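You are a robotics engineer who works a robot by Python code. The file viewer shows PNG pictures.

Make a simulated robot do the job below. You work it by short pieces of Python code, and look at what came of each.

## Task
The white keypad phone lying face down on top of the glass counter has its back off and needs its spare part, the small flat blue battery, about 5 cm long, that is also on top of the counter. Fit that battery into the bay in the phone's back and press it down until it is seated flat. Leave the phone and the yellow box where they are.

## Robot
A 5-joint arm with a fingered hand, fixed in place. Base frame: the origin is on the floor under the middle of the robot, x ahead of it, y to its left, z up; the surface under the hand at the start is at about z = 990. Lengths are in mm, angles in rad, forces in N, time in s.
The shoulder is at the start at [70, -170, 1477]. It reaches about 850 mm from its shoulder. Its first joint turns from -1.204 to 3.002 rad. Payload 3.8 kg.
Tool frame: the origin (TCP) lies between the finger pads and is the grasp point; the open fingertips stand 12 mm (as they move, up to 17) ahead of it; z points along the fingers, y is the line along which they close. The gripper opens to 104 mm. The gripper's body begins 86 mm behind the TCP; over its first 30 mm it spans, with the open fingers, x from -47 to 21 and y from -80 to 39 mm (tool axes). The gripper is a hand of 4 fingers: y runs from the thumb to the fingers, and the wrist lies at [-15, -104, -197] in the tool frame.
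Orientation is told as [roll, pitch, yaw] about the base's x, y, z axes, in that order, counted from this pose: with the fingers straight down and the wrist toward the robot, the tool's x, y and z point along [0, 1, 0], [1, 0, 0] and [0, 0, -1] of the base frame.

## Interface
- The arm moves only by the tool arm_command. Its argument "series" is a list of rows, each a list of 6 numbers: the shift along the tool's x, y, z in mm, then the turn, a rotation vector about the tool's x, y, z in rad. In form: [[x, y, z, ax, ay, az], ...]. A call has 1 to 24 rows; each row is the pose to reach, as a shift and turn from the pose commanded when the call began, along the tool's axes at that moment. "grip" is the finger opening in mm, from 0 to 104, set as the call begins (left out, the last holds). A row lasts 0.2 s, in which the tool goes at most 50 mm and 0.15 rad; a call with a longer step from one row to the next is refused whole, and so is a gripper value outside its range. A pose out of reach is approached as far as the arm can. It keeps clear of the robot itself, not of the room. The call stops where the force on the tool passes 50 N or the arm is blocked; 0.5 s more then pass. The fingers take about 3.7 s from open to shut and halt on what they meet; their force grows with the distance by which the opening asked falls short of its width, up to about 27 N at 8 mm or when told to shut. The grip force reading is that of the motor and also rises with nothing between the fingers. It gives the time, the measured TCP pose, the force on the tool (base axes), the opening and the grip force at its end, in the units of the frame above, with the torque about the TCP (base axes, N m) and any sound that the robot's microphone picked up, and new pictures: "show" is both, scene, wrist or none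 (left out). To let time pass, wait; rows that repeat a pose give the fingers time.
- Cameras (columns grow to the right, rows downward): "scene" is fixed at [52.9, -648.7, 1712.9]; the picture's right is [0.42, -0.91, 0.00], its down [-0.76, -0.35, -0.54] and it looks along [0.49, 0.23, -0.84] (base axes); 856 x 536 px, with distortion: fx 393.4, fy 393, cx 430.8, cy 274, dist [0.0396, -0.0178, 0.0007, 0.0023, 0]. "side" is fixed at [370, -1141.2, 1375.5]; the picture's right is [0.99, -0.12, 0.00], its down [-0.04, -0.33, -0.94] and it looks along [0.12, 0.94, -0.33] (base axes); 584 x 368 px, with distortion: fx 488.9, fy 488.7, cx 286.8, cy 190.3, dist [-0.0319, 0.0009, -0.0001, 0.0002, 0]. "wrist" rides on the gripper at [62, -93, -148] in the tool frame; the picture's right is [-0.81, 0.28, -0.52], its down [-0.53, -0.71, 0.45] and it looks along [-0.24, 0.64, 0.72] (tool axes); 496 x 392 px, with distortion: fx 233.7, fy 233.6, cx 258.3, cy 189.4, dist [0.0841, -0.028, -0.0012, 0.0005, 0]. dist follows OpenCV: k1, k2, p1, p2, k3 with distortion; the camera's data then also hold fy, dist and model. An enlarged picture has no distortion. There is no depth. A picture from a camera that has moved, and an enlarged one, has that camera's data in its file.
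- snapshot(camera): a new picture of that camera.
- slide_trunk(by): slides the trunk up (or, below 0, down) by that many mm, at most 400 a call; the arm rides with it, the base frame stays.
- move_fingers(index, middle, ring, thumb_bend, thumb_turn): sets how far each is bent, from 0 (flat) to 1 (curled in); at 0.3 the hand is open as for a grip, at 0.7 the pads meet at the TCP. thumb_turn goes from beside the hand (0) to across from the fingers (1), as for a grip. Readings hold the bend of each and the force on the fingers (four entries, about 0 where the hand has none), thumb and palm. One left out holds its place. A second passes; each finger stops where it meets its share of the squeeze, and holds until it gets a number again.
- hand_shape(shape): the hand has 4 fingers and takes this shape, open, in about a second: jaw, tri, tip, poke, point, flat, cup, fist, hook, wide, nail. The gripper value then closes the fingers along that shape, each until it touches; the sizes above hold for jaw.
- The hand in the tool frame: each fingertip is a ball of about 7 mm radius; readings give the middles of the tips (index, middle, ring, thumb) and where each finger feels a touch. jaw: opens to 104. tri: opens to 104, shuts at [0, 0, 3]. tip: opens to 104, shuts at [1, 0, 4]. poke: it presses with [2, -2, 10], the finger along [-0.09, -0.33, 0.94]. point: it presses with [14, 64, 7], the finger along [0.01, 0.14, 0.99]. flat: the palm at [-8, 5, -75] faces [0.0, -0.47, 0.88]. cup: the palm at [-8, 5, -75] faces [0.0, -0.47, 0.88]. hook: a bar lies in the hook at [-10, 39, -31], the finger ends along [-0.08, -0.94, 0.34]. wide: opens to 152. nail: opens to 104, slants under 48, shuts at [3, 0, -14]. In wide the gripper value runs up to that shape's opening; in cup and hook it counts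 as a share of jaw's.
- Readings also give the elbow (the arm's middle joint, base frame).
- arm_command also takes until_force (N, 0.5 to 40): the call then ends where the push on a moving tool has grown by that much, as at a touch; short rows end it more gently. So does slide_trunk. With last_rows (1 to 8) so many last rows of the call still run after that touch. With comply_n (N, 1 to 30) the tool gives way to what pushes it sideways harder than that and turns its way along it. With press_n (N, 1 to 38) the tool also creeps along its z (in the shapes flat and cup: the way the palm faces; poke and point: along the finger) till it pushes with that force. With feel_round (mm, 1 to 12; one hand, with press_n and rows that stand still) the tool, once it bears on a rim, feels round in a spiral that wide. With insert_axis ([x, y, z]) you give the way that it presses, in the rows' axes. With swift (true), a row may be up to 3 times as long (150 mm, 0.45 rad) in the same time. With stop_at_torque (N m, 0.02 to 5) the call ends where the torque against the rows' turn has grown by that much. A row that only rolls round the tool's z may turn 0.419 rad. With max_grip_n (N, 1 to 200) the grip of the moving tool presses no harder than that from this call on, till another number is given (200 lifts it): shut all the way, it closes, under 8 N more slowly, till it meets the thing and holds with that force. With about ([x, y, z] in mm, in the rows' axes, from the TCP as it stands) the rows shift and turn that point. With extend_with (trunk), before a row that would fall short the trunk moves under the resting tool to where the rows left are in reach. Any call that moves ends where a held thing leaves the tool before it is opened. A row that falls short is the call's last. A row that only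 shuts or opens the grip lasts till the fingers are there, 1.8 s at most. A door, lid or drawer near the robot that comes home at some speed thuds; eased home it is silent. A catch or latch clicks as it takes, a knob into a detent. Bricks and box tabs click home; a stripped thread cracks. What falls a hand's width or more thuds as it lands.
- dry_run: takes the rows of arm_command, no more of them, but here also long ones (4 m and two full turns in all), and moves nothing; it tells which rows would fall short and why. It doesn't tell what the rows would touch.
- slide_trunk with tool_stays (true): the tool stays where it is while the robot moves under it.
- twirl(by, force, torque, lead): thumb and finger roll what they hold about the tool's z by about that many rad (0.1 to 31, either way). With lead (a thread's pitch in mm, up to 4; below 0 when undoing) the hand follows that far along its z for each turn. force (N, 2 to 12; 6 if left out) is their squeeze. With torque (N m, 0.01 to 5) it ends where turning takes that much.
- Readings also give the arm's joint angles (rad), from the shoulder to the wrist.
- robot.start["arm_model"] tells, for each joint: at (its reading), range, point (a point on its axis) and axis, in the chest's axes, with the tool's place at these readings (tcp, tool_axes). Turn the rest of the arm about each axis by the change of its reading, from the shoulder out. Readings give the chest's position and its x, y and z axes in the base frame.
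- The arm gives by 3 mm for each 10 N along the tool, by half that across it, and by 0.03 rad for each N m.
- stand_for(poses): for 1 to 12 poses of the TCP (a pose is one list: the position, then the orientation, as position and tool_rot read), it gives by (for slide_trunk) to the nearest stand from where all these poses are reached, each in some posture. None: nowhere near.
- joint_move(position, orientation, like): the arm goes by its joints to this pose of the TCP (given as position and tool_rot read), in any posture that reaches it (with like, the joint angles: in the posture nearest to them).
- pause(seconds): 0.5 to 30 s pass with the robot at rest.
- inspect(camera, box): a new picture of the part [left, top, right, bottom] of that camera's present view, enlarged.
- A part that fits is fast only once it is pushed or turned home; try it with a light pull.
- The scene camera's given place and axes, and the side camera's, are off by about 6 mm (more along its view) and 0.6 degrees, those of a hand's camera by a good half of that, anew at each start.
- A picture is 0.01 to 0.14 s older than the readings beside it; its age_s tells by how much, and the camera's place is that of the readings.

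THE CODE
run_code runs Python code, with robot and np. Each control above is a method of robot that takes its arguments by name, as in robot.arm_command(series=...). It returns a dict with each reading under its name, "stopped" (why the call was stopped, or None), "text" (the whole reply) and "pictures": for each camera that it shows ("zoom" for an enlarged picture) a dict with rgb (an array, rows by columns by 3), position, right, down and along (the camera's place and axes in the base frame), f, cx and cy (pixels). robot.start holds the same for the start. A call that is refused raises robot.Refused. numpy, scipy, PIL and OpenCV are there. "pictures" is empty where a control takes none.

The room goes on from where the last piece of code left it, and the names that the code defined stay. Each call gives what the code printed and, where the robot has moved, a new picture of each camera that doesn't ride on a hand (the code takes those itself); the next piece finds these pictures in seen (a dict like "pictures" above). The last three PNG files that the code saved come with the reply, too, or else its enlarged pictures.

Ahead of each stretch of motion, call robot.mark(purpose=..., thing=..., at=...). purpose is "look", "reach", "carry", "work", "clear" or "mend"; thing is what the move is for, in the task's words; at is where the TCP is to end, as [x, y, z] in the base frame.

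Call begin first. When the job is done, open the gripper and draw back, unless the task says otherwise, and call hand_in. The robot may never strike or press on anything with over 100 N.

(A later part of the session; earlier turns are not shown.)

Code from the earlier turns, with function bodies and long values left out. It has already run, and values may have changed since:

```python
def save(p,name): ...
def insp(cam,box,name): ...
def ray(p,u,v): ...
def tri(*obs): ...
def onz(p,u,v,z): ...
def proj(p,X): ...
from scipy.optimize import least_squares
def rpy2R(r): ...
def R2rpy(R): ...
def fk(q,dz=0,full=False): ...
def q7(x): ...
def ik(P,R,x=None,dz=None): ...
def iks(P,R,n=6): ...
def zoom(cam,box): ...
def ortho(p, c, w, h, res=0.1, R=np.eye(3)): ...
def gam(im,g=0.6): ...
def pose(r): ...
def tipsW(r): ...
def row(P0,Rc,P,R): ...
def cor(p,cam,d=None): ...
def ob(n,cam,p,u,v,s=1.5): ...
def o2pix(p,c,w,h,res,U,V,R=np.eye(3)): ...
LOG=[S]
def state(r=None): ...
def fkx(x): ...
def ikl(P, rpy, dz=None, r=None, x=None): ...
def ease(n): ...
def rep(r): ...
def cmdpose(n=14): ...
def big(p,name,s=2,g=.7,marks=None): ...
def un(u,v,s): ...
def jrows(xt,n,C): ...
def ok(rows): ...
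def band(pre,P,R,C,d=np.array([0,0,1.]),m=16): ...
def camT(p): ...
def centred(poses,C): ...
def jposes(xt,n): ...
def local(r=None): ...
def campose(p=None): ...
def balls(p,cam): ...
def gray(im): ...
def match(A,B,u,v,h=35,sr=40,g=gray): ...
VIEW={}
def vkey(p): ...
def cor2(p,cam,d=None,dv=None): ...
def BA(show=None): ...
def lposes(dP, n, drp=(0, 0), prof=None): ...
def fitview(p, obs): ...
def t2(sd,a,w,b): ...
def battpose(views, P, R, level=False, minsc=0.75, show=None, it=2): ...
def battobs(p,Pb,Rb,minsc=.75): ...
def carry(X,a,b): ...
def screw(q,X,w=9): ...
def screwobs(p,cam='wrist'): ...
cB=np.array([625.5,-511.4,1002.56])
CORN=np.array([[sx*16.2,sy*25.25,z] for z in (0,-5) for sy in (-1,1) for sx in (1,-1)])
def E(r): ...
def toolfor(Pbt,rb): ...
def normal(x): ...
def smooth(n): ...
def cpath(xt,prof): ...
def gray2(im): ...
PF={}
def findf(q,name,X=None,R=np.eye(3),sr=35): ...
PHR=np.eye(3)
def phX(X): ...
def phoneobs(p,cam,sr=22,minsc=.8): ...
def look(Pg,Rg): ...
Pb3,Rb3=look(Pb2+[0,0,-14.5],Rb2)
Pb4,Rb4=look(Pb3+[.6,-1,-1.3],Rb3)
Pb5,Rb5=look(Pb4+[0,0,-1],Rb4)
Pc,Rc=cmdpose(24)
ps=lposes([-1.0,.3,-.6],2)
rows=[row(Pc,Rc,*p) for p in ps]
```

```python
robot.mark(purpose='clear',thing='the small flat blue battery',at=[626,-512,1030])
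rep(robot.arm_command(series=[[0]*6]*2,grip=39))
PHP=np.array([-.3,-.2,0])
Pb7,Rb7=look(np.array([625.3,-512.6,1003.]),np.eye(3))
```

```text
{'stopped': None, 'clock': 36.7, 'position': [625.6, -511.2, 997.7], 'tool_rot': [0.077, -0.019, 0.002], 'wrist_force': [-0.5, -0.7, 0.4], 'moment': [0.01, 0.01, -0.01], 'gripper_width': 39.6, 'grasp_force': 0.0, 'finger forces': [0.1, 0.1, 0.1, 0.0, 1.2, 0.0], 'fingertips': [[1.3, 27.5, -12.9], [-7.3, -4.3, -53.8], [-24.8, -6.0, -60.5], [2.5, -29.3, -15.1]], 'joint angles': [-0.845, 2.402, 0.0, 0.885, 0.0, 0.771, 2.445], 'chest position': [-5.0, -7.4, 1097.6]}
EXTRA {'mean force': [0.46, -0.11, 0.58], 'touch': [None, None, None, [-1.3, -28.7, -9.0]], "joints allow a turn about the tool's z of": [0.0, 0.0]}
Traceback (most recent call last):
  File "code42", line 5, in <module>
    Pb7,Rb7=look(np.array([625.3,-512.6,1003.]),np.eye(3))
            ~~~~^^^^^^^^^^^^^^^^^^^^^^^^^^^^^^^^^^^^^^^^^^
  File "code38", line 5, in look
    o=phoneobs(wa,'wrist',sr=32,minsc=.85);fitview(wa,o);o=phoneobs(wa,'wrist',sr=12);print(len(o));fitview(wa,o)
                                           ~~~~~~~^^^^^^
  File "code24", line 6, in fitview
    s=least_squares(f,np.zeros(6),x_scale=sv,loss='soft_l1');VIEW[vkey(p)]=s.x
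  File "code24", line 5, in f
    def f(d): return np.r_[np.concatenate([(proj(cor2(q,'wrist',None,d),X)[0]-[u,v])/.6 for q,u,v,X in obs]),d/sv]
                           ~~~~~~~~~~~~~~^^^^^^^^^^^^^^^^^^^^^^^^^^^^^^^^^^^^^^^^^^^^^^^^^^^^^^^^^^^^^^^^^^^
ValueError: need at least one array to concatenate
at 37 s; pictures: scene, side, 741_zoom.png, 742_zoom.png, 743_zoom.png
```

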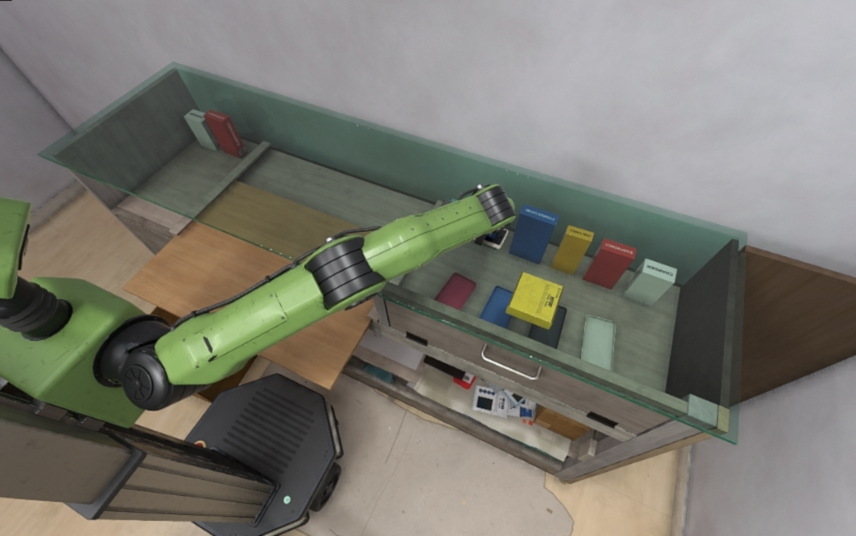

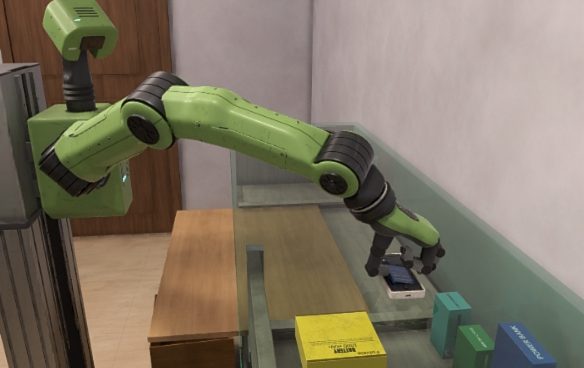

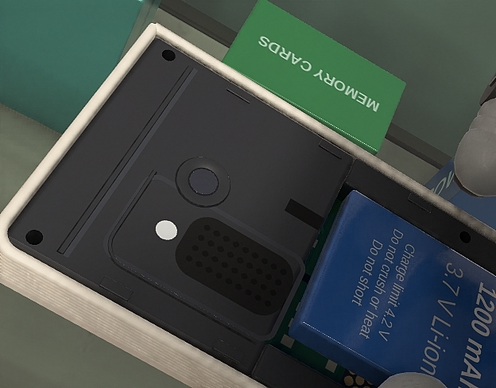

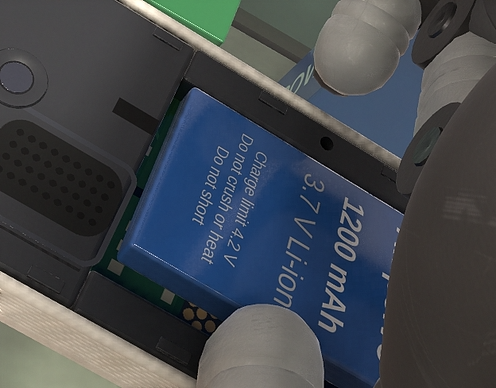

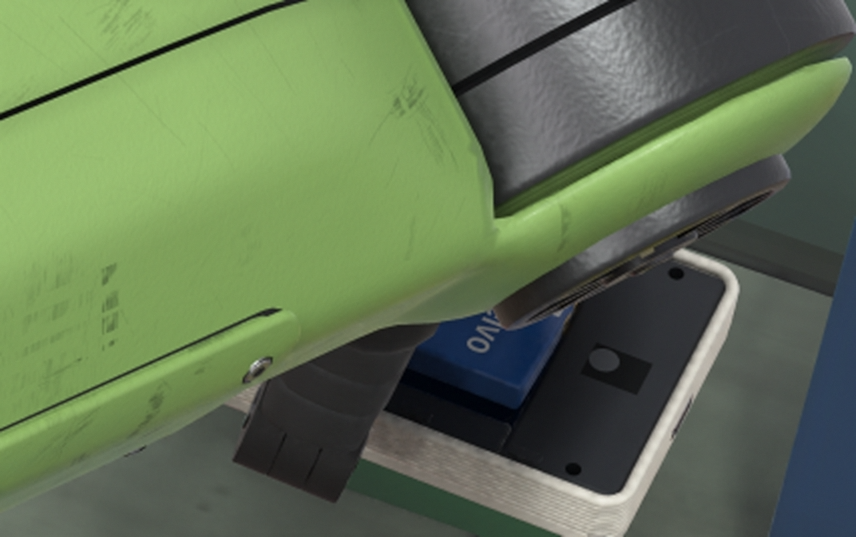

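```python
def phonepose(views,guess=None):
    global PHP,PHR
    if guess is not None: PHP=np.array([*guess[:2],0.]);PHR=E([0,0,guess[2]])
    for it in range(3):
        o=[]
        for p,cam in views:
            q=cor2(p,cam)
            for n in ('flash','fl','nl','rect','fm','nm','fr','nr','mic'):
                uv,sc=findf(q,n,phX(PF[n][0]),PHR,50 if it==0 else 20)
                if sc>.8:o.append((q,uv,PF[n][0]))
        f=lambda x:np.concatenate([(proj(q,cB+[x[0],x[1],0]+E([0,0,x[2]])@(X-cB))[0]-uv) for q,uv,X in o])
        s=least_squares(f,[*PHP[:2],np.arctan2(PHR[1,0],PHR[0,0])],loss='soft_l1',x_scale=[1,1,.02]);PHP=np.array([*s.x[:2],0]);PHR=E([0,0,s.x[2]])
    print('phone shift',PHP,'yaw mrad',round(s.x[2]*1000,1),'n',len(o),'rms',np.sqrt((s.fun**2).mean()))
sd=zoom('side',[360,245,436,302]);sc=zoom('scene',[462,215,512,252]);wa=zoom('wrist',[168,175,262,272]);wb=zoom('wrist',[218,204,288,286])
big(sd,'a',g=.6);big(wb,'b',s=2.5,g=.6)
phonepose([(sd,'side'),(sc,'scene')],[-7.5,0,0])
o=phoneobs(wa,'wrist',sr=14);print(len(o));fitview(wa,o)
Pb7,Rb7=battpose([(sd,'side'),(wb,'wrist')],phX(np.array([626.5,-513,1005.])),PHR@E([.03,.25,0]),it=3)
def inphone(X): return cB+(X-cB-PHP)@PHR
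print(inphone(Pb7+CORN@Rb7.T))
big(zoom('side',[372,260,402,284]),'c',g=.5);
```

```text
phone shift [-7.47 -1.82  0.  ] yaw mrad -37.8 n 10 rms 0.23649141931359532
0
Traceback (most recent call last):
  File "code43", line 18, in <module>
    o=phoneobs(wa,'wrist',sr=14);print(len(o));fitview(wa,o)
                                               ~~~~~~~^^^^^^
  File "code24", line 6, in fitview
    s=least_squares(f,np.zeros(6),x_scale=sv,loss='soft_l1');VIEW[vkey(p)]=s.x
  File "code24", line 5, in f
    def f(d): return np.r_[np.concatenate([(proj(cor2(q,'wrist',None,d),X)[0]-[u,v])/.6 for q,u,v,X in obs]),d/sv]
                           ~~~~~~~~~~~~~~^^^^^^^^^^^^^^^^^^^^^^^^^^^^^^^^^^^^^^^^^^^^^^^^^^^^^^^^^^^^^^^^^^^
ValueError: need at least one array to concatenate
at 37 s; pictures: a.png, b.png
```

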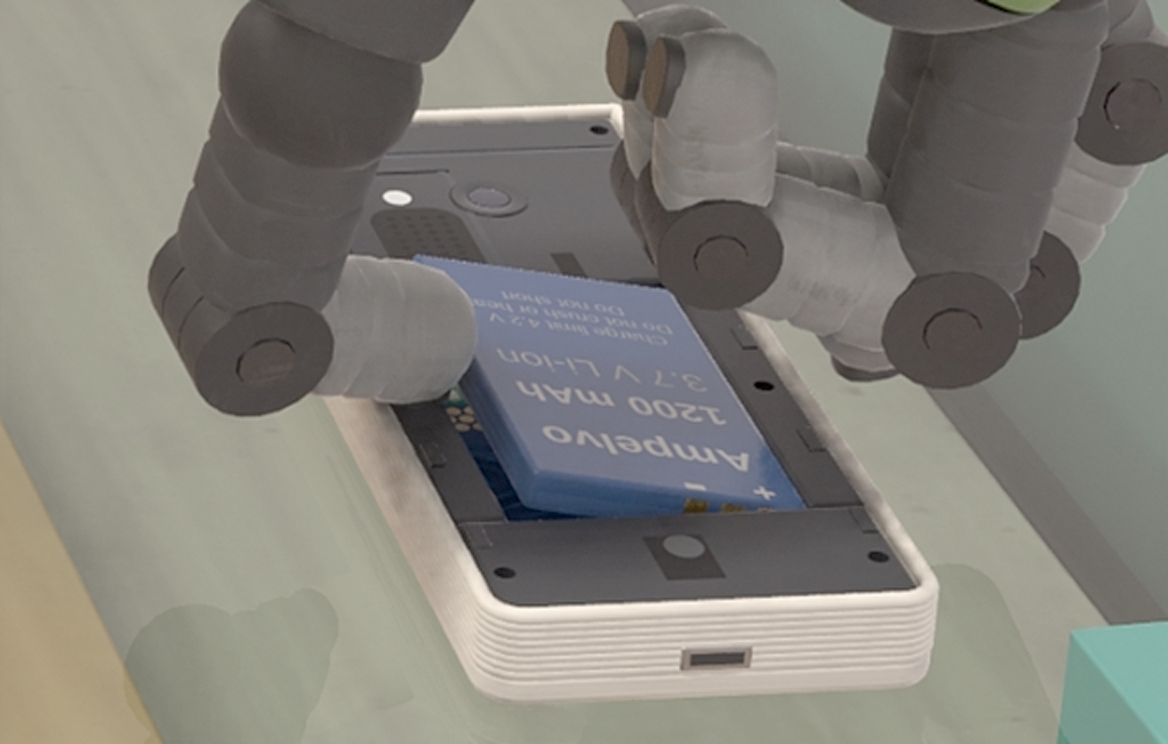

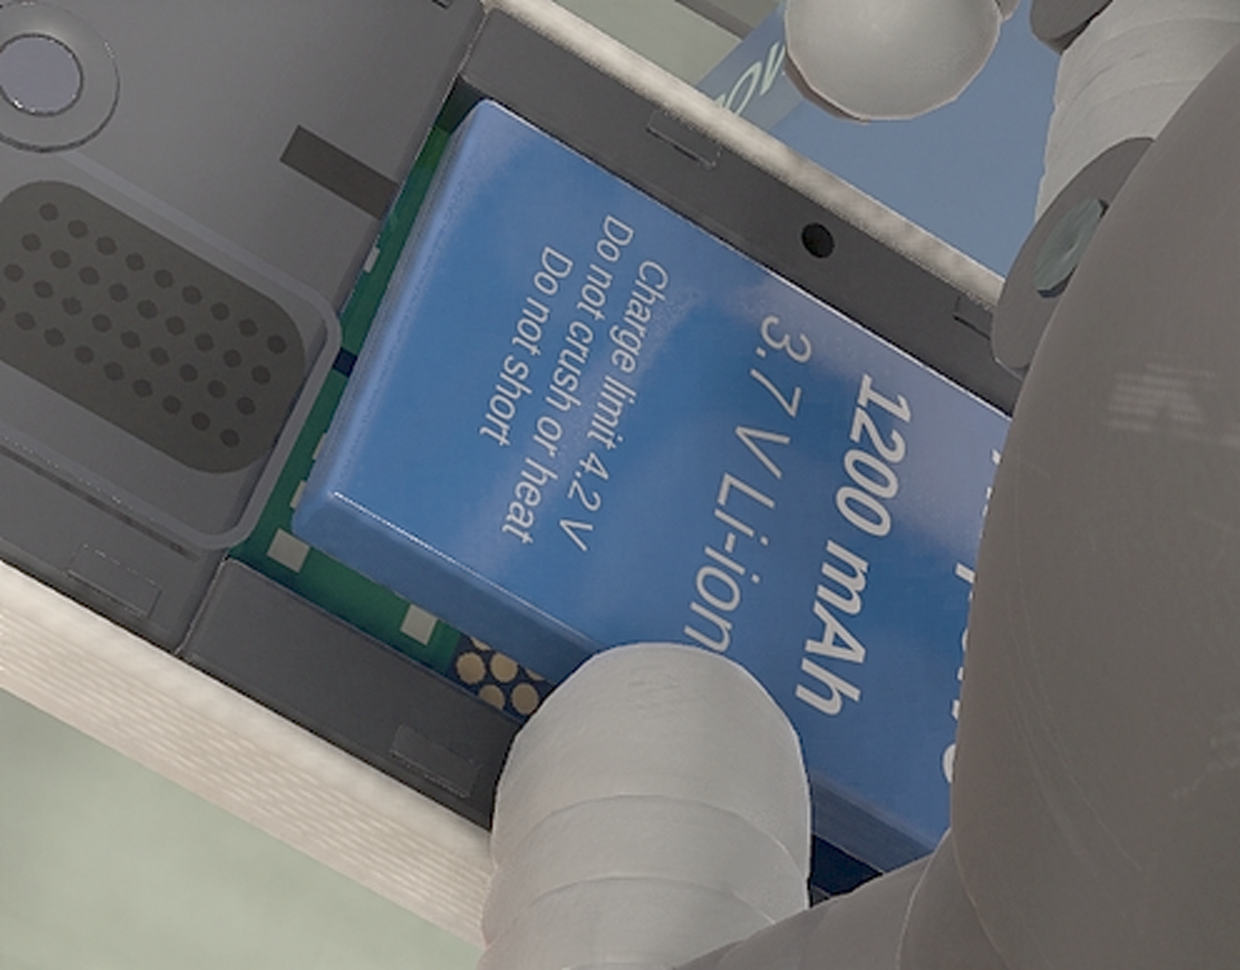

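```python
def inphone(X): return cB+(X-cB-PHP)@PHR
def wristfit(wa):
    VIEW.pop(vkey(wa),None)
    for sr in (45,14):
        q=cor2(wa,'wrist');o=[]
        for n in ('flash','fl','nl','rect','fm','nm','fr','nr','mic'):
            X=phX(PF[n][0]);uv,sc_=findf(q,n,X,PHR,sr)
            if sc_>.8:o.append((wa,*uv,X))
        print(len(o),end=' ');fitview(wa,o)
wristfit(wa)
Pb7,Rb7=battpose([(sd,'side'),(wb,'wrist')],phX(np.array([626.5,-513,1005.])),PHR@E([.03,.25,0]),it=3)
print(inphone(Pb7+CORN@Rb7.T))
th=tri((cor2(sd,'side'),*un(412,330,2)),(cor2(wb,'wrist'),*un(661,795,2.5)));print('thumb',th,inphone(th[0]))
Pc,Rc=cmdpose(24);print('cmd',Pc,R2rpy(Rc)*1000)
big(zoom('side',[372,260,402,284]),'c',g=.45);
```

```text
5 view [0.98 0.89 0.37] [ 0.52  0.4  -2.64] rms 0.31060325512277026
5 view [0.98 0.89 0.37] [ 0.53  0.4  -2.65] rms 0.31370431049301833
battery [ 619.24 -514.74 1005.61] [  9.62 194.23 -37.12] n [9, 6] rms 0.07158925237017896
[[ 642.63 -538.11 1002.24]
 [ 610.84 -538.13 1008.5 ]
 [ 642.69 -487.61 1002.72]
 [ 610.9  -487.64 1008.97]
 [ 641.66 -538.06  997.34]
 [ 609.87 -538.09 1003.59]
 [ 641.72 -487.56  997.82]
 [ 609.93 -487.59 1004.07]]
thumb (array([ 596.63, -511.29, 1011.22]), [np.float64(0.09658135429592106), np.float64(0.09658135429597058)]) [ 604.04 -510.28 1011.22]
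cmd [ 625.94 -512.32  995.87] [ 78.67 -23.55  -1.3 ]
at 37 s; pictures: scene, side, c.png
```

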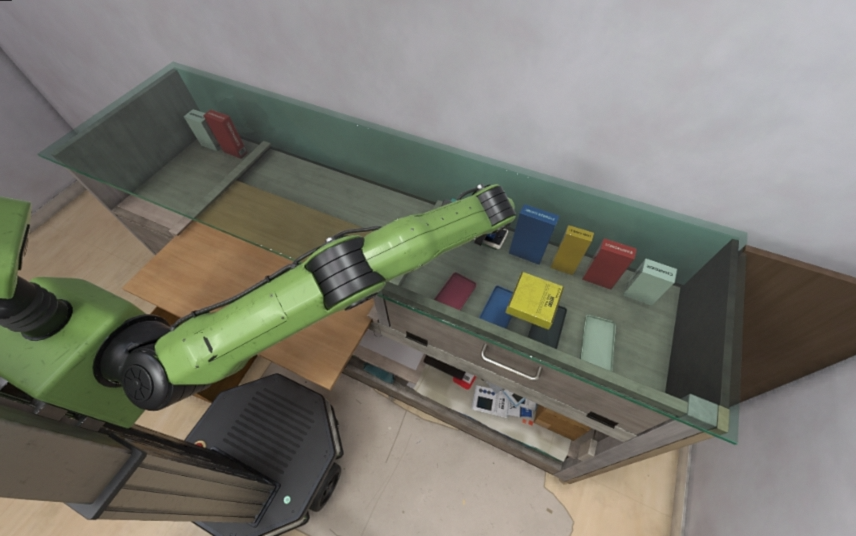

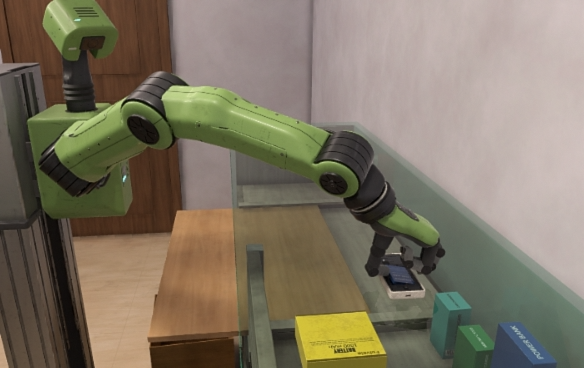

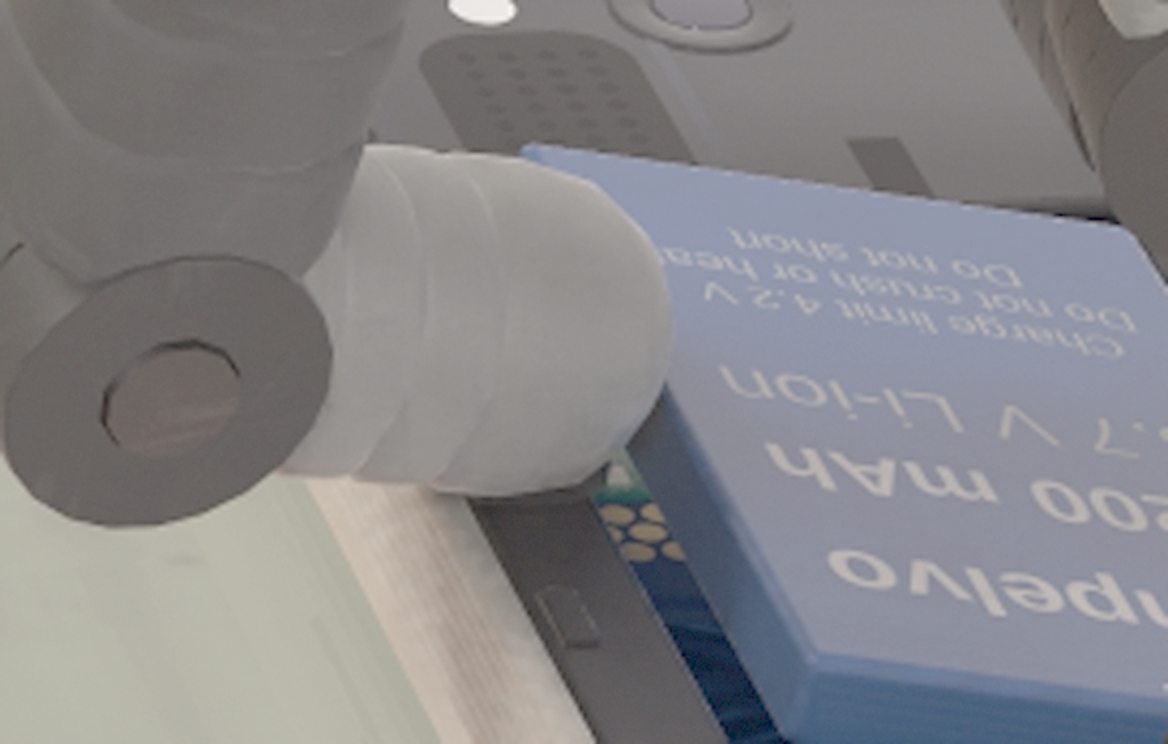

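```python
def look2(Pg,Rg,guess=None):
    sd=zoom('side',[364,245,440,302]);sc=zoom('scene',[452,208,512,250]);wa=zoom('wrist',[165,165,265,272])
    X=proj(cor2(robot.snapshot(camera='wrist')['pictures']['wrist'],'wrist'),phX(np.array([625.5,-510,1003])))[0]
    wb=zoom('wrist',[X[0]-40,X[1]-40,X[0]+40,X[1]+40])
    big(sd,'a',g=.6);big(wb,'b',s=2.5,g=.6);big(sc,'c',s=1.5,g=.6)
    phonepose([(sd,'side'),(sc,'scene')],guess);wristfit(wa)
    P,R=battpose([(sd,'side'),(wb,'wrist'),(sc,'scene')],phX(np.array(Pg,float)),PHR@E(Rg),it=3)
    print(inphone(P+CORN@R.T)[:4]);return P,R
ps=lposes([7.3,1.0,0],4);rows=[row(Pc,Rc,*p) for p in ps];print(R2rpy(ps[-1][1])*1000,ok(rows))
robot.mark(purpose='mend',thing='the white keypad phone',at=[float(v) for v in ps[-1][0].round()])
rep(robot.arm_command(series=rows))
Pb8,Rb8=look2([626.7,-512.9,1005.6],[.01,.19,0],[-.5,-.5,-.01])
```

```text
[ 53.72 -23.55  -1.3 ] True
{'stopped': None, 'clock': 38.5, 'position': [632.2, -510.9, 995.3], 'tool_rot': [0.056, -0.02, 0.0], 'wrist_force': [0.0, 0.8, 1.1], 'moment': [0.01, 0.07, -0.01], 'gripper_width': 39.5, 'grasp_force': 0.0, 'finger forces': [0.0, 0.0, 0.0, 0.1, 1.8, 0.0], 'fingertips': [[1.3, 27.5, -12.9], [-7.3, -4.3, -53.8], [-24.8, -6.0, -60.5], [3.3, -27.6, -14.3]], 'joint angles': [-0.862, 2.419, 0.0, 0.869, 0.0, 0.761, 2.45], 'chest position': [-4.3, -6.2, 1095.2]}
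EXTRA {'touch': [None, None, None, [1.0, -29.0, -8.0]], "joints allow a turn about the tool's z of": [0.0, 0.0]}
phone shift [ 0.3  -0.12  0.  ] yaw mrad -27.0 n 10 rms 0.13859569252412507
5 view [-0.95  0.26 -2.45] [-0.85 -1.18  0.04] rms 0.14627336890397452
5 view [-0.95  0.26 -2.45] [-0.87 -1.16  0.06] rms 0.15365931370597455
battery [ 626.03 -512.01 1003.42] [111.13 116.62 -12.61] n [2, 2, 1] rms 0.34677068793206556
[[ 641.87 -536.75  998.75]
 [ 609.69 -537.21 1002.52]
 [ 641.79 -486.56 1004.32]
 [ 609.62 -487.02 1008.09]]
at 39 s; pictures: scene, side, a.png, b.png, c.png
```

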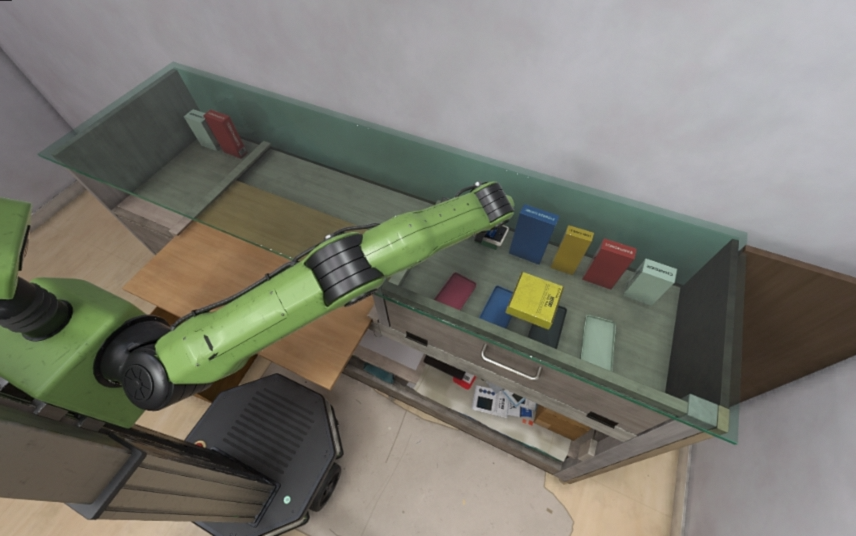

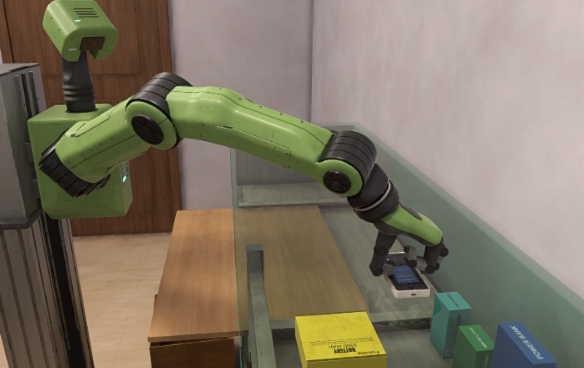

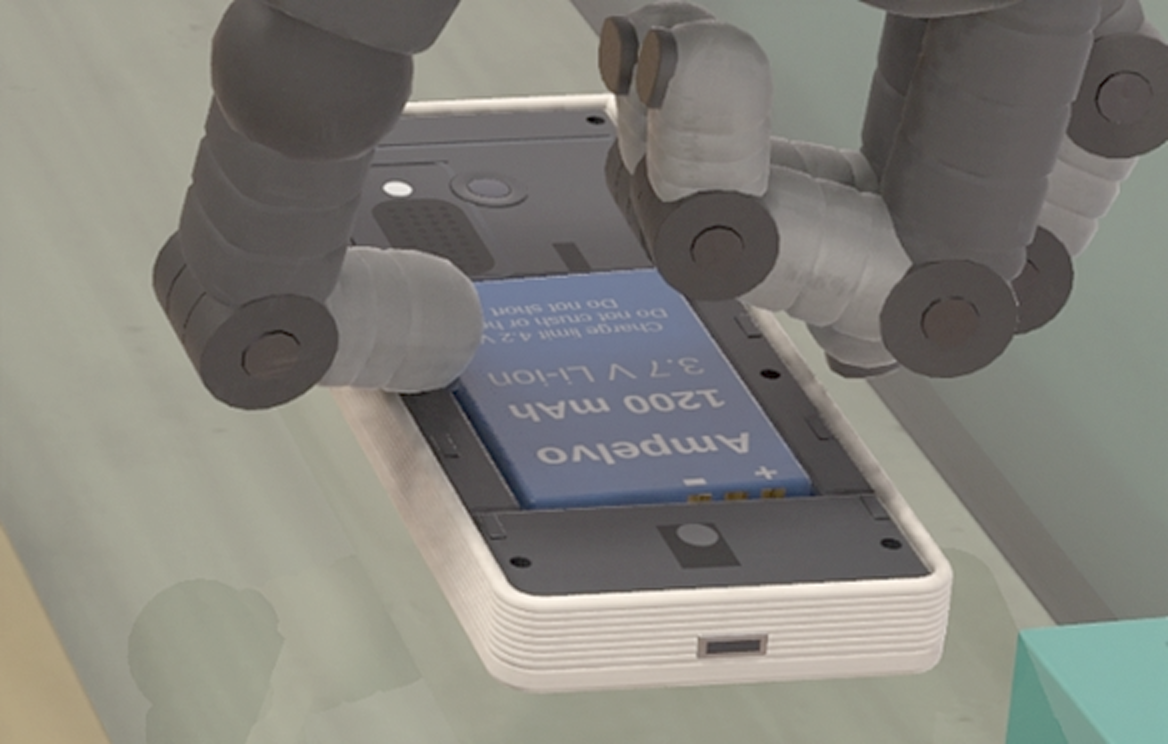

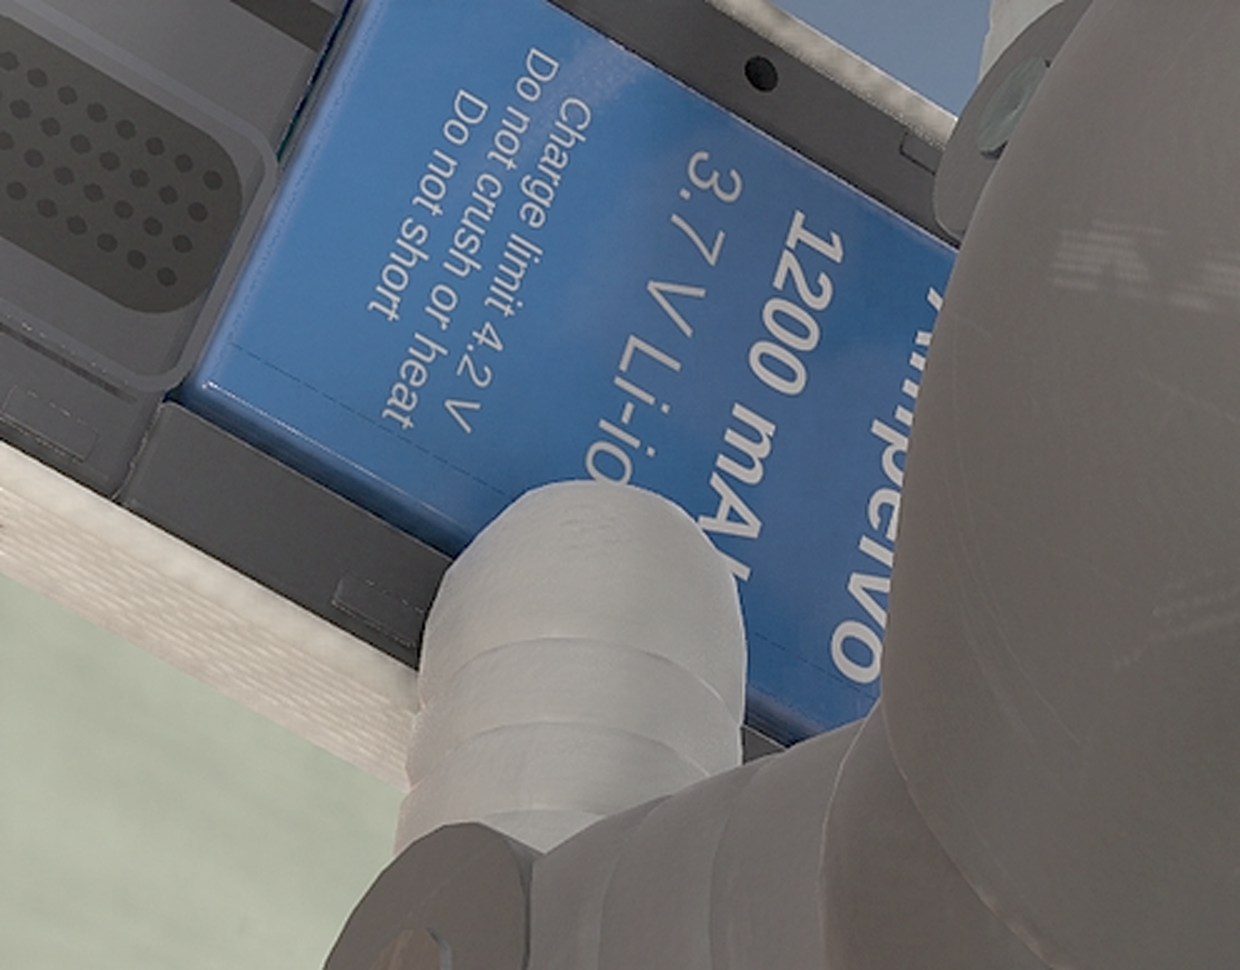

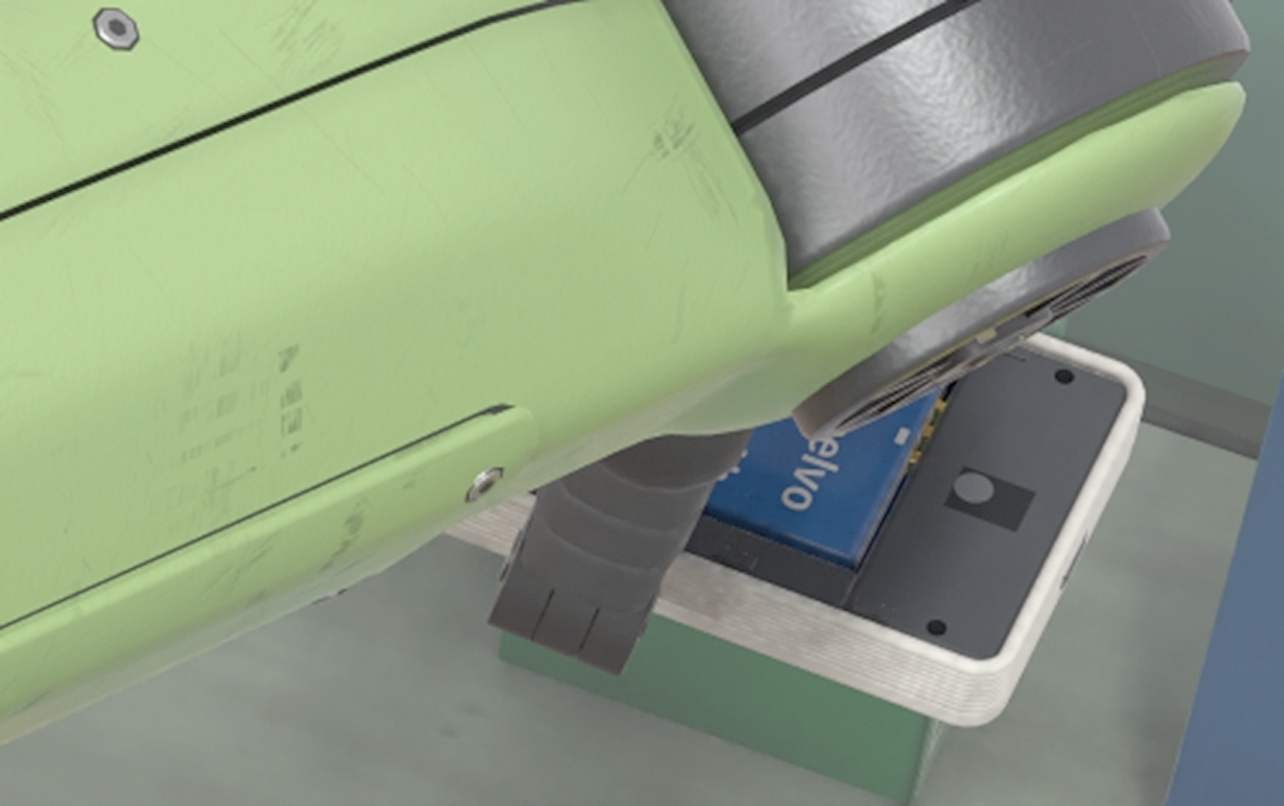

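```python
Pb8,Rb8=look2([625.5,-512.2,1003.],[0,0,0])
Pc,Rc=cmdpose(24);print('cmd',Pc,R2rpy(Rc)*1000)
```

```text
phone shift [ 0.3  -0.12  0.  ] yaw mrad -27.0 n 10 rms 0.13949231281510913
5 view [-0.95  0.27 -2.44] [-0.8  -1.21  0.04] rms 0.14090093639908854
5 view [-0.95  0.27 -2.45] [-0.82 -1.2   0.07] rms 0.1483784905326981
battery [ 626.02 -511.96 1003.21] [  1.7  -29.2  -23.23] n [8, 6, 1] rms 0.15759319356475124
[[ 642.02 -537.02 1003.64]
 [ 609.64 -537.14 1002.69]
 [ 641.83 -486.52 1003.72]
 [ 609.44 -486.64 1002.78]]
cmd [ 633.09 -511.3   996.03] [ 53.66 -23.5   -1.29]
at 39 s; pictures: scene, side, a.png, b.png, c.png
```

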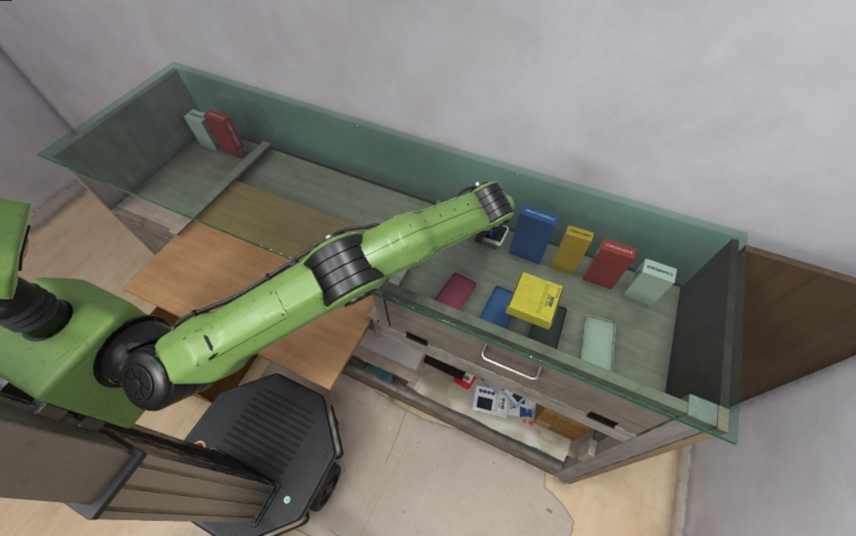

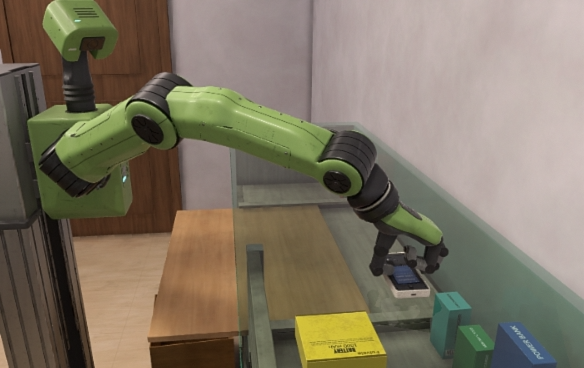

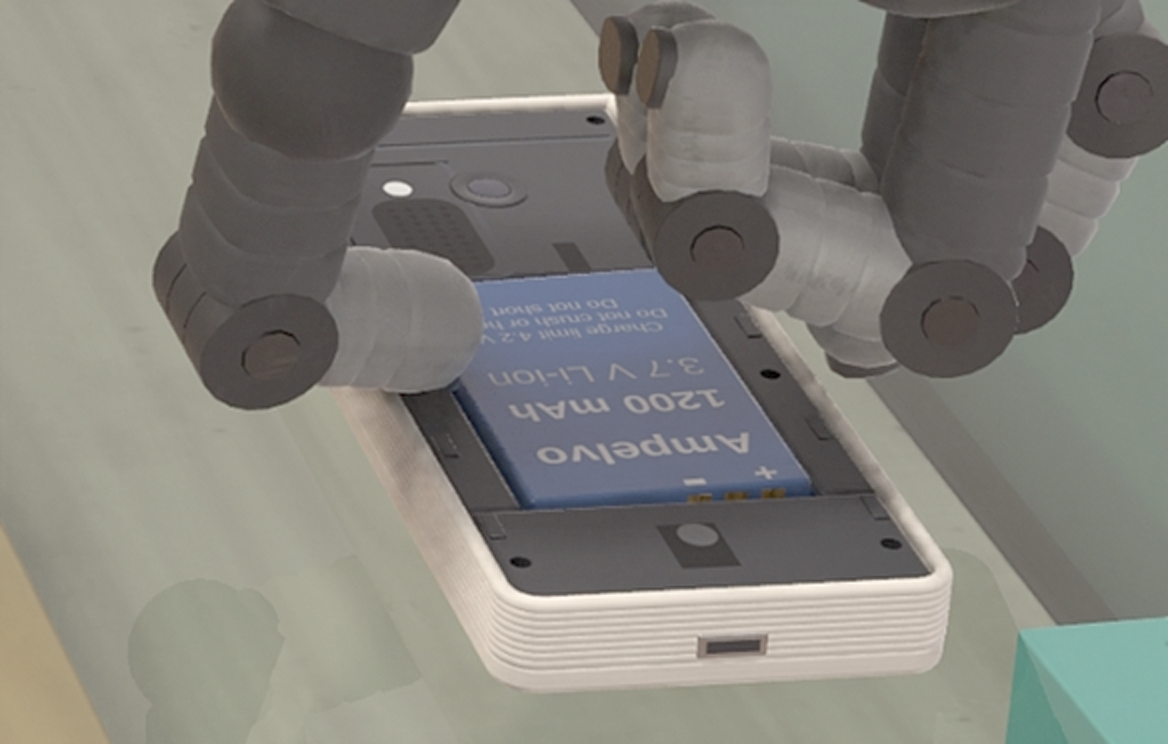

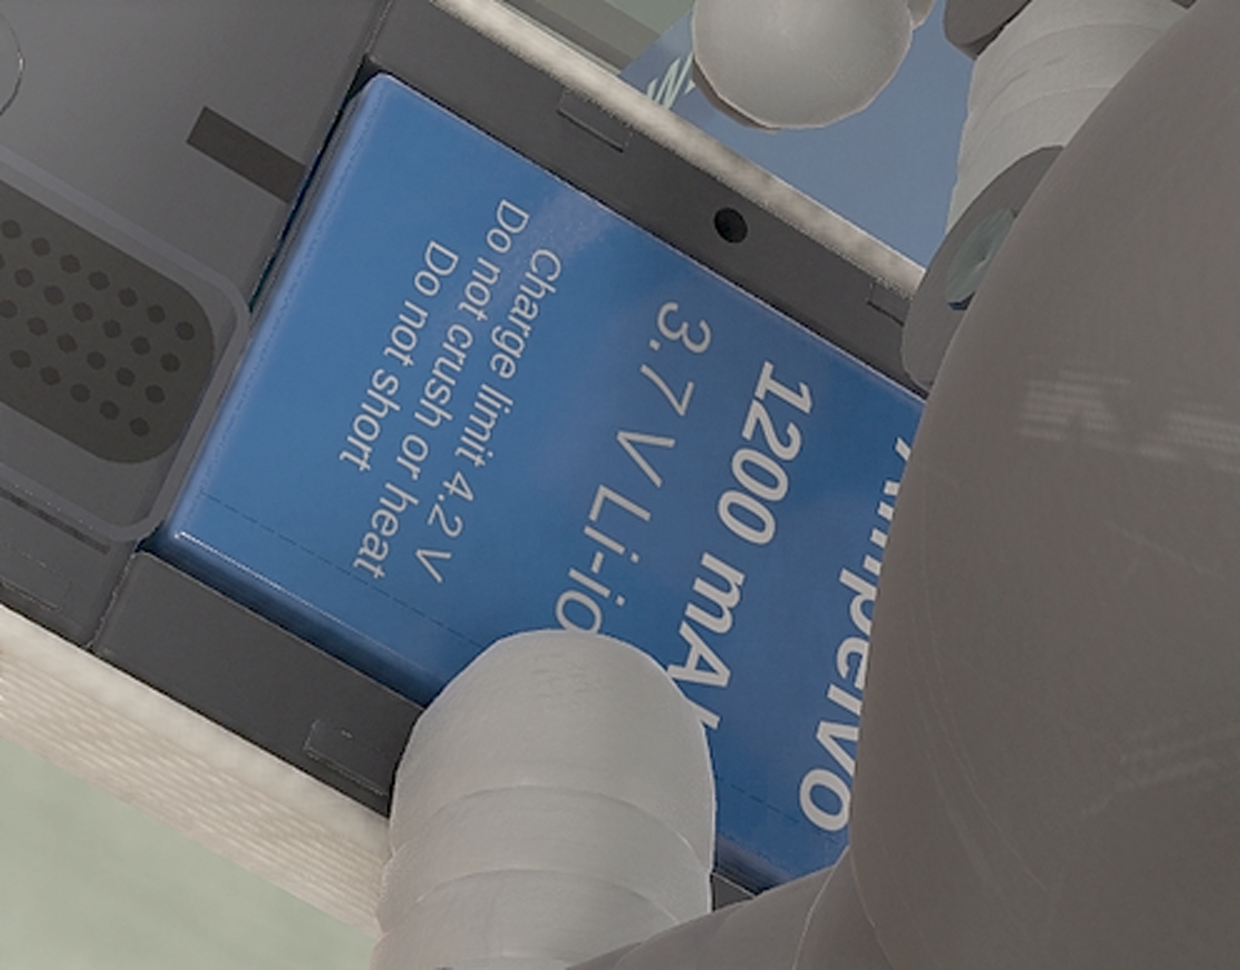

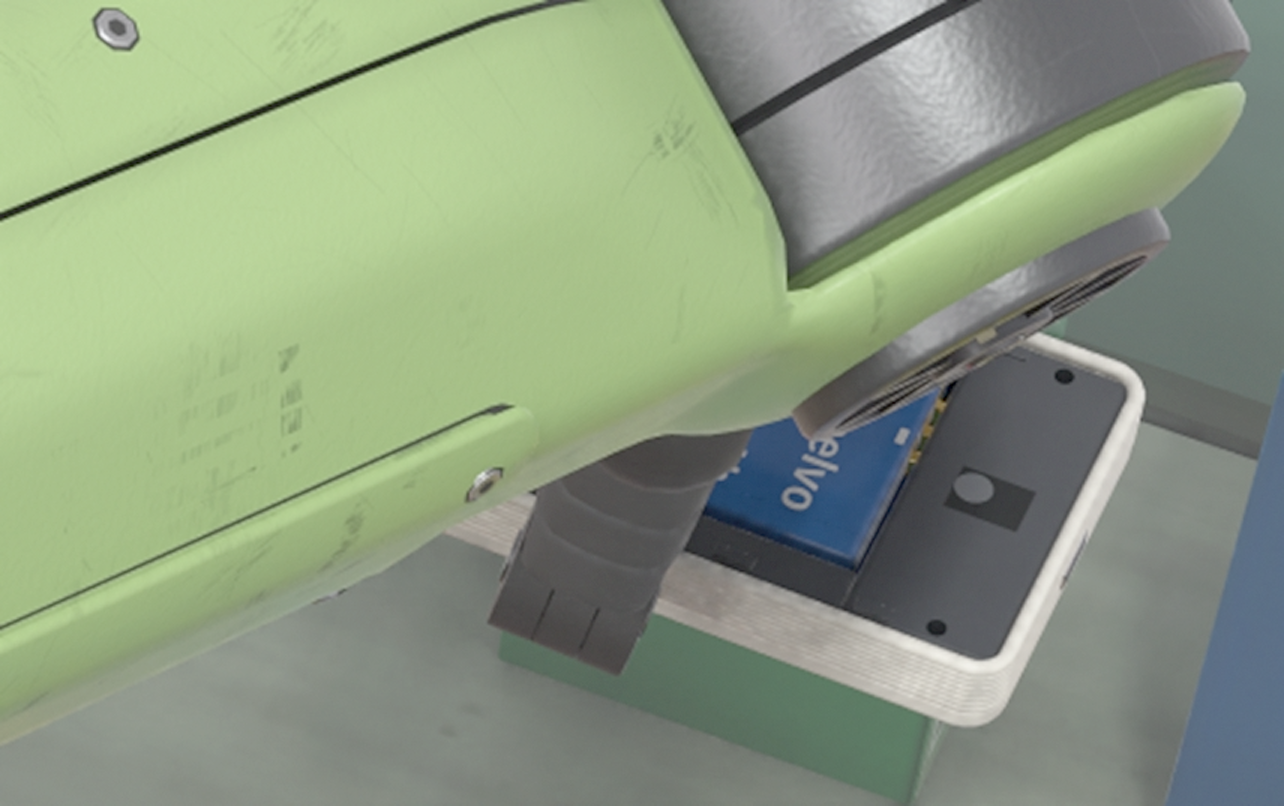

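```python
robot.mark(purpose='reach',thing='the small flat blue battery',at=[628,-514,1016])
rep(robot.slide_trunk(by=30.))
rep(robot.hand_shape(shape='poke'))
Pb9,Rb9=look2([625.5,-512.2,1003.2],[0,0,0])
Pc,Rc=cmdpose(24);print('cmd',Pc,R2rpy(Rc)*1000)
Pw,Rw=campose();print(Pw+Rw@np.array(LOG[-1]['fingertips'][0]))
sd=zoom('side',[364,235,440,297]);big(sd,'a',g=.6);wb=zoom('wrist',[205,195,295,290]);big(wb,'b',s=2.5,g=.6);
```

```text
{'stopped': None, 'clock': 39.6, 'position': [632.8, -512.2, 1023.9], 'tool_rot': [0.056, -0.023, -0.001], 'wrist_force': [0.2, 0.0, -0.3], 'moment': [-0.01, 0.02, 0.01], 'gripper_width': 40.1, 'grasp_force': 0.0, 'finger forces': [0.0, 0.0, 0.0, 0.0, 0.1, 0.0], 'fingertips': [[1.0, 26.1, -14.9], [-8.6, -3.6, -47.9], [-24.9, -7.1, -56.2], [1.5, -28.3, -15.1]], 'joint angles': [-0.86, 2.419, 0.0, 0.873, 0.0, 0.757, 2.449], 'chest position': [-3.5, -7.2, 1126.0]}
{'stopped': None, 'clock': 41.2, 'position': [631.9, -511.4, 1025.3], 'tool_rot': [0.056, -0.023, -0.001], 'wrist_force': [0.8, -0.3, 0.4], 'moment': [-0.03, -0.02, 0.0], 'gripper_width': 0.0, 'grasp_force': 0.0, 'finger forces': [0.1, 0.0, 0.0, 0.0, 0.0, 0.1], 'fingertips': [[2.2, 4.1, 3.6], [-8.9, -2.5, -43.2], [-24.8, -6.6, -50.6], [11.4, -0.6, -38.2]], 'joint angles': [-0.859, 2.419, 0.0, 0.873, 0.0, 0.759, 2.45], 'chest position': [-3.8, -7.0, 1126.0]}
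phone shift [ 0.41 -0.14  0.  ] yaw mrad -27.5 n 14 rms 0.1370613787613517
4 view [ 0.39  0.17 -0.25] [ 0.07  0.55 -0.65] rms 0.1725512034473428
4 view [ 0.39  0.18 -0.25] [ 0.08  0.54 -0.66] rms 0.18222791090747045
battery [ 626.3  -512.06 1003.26] [ 1.57  0.35 -4.8 ] n [9, 3, 9] rms 0.15582357626908652
[[ 642.67 -536.78 1003.21]
 [ 610.28 -537.52 1003.22]
 [ 641.53 -486.3  1003.29]
 [ 609.14 -487.03 1003.3 ]]
cmd [ 632.36 -511.52 1025.17] [ 54.07 -23.54  -1.09]
[ 636.82 -507.81 1022.11]
at 41 s; pictures: scene, side, c.png, a.png, b.png
```

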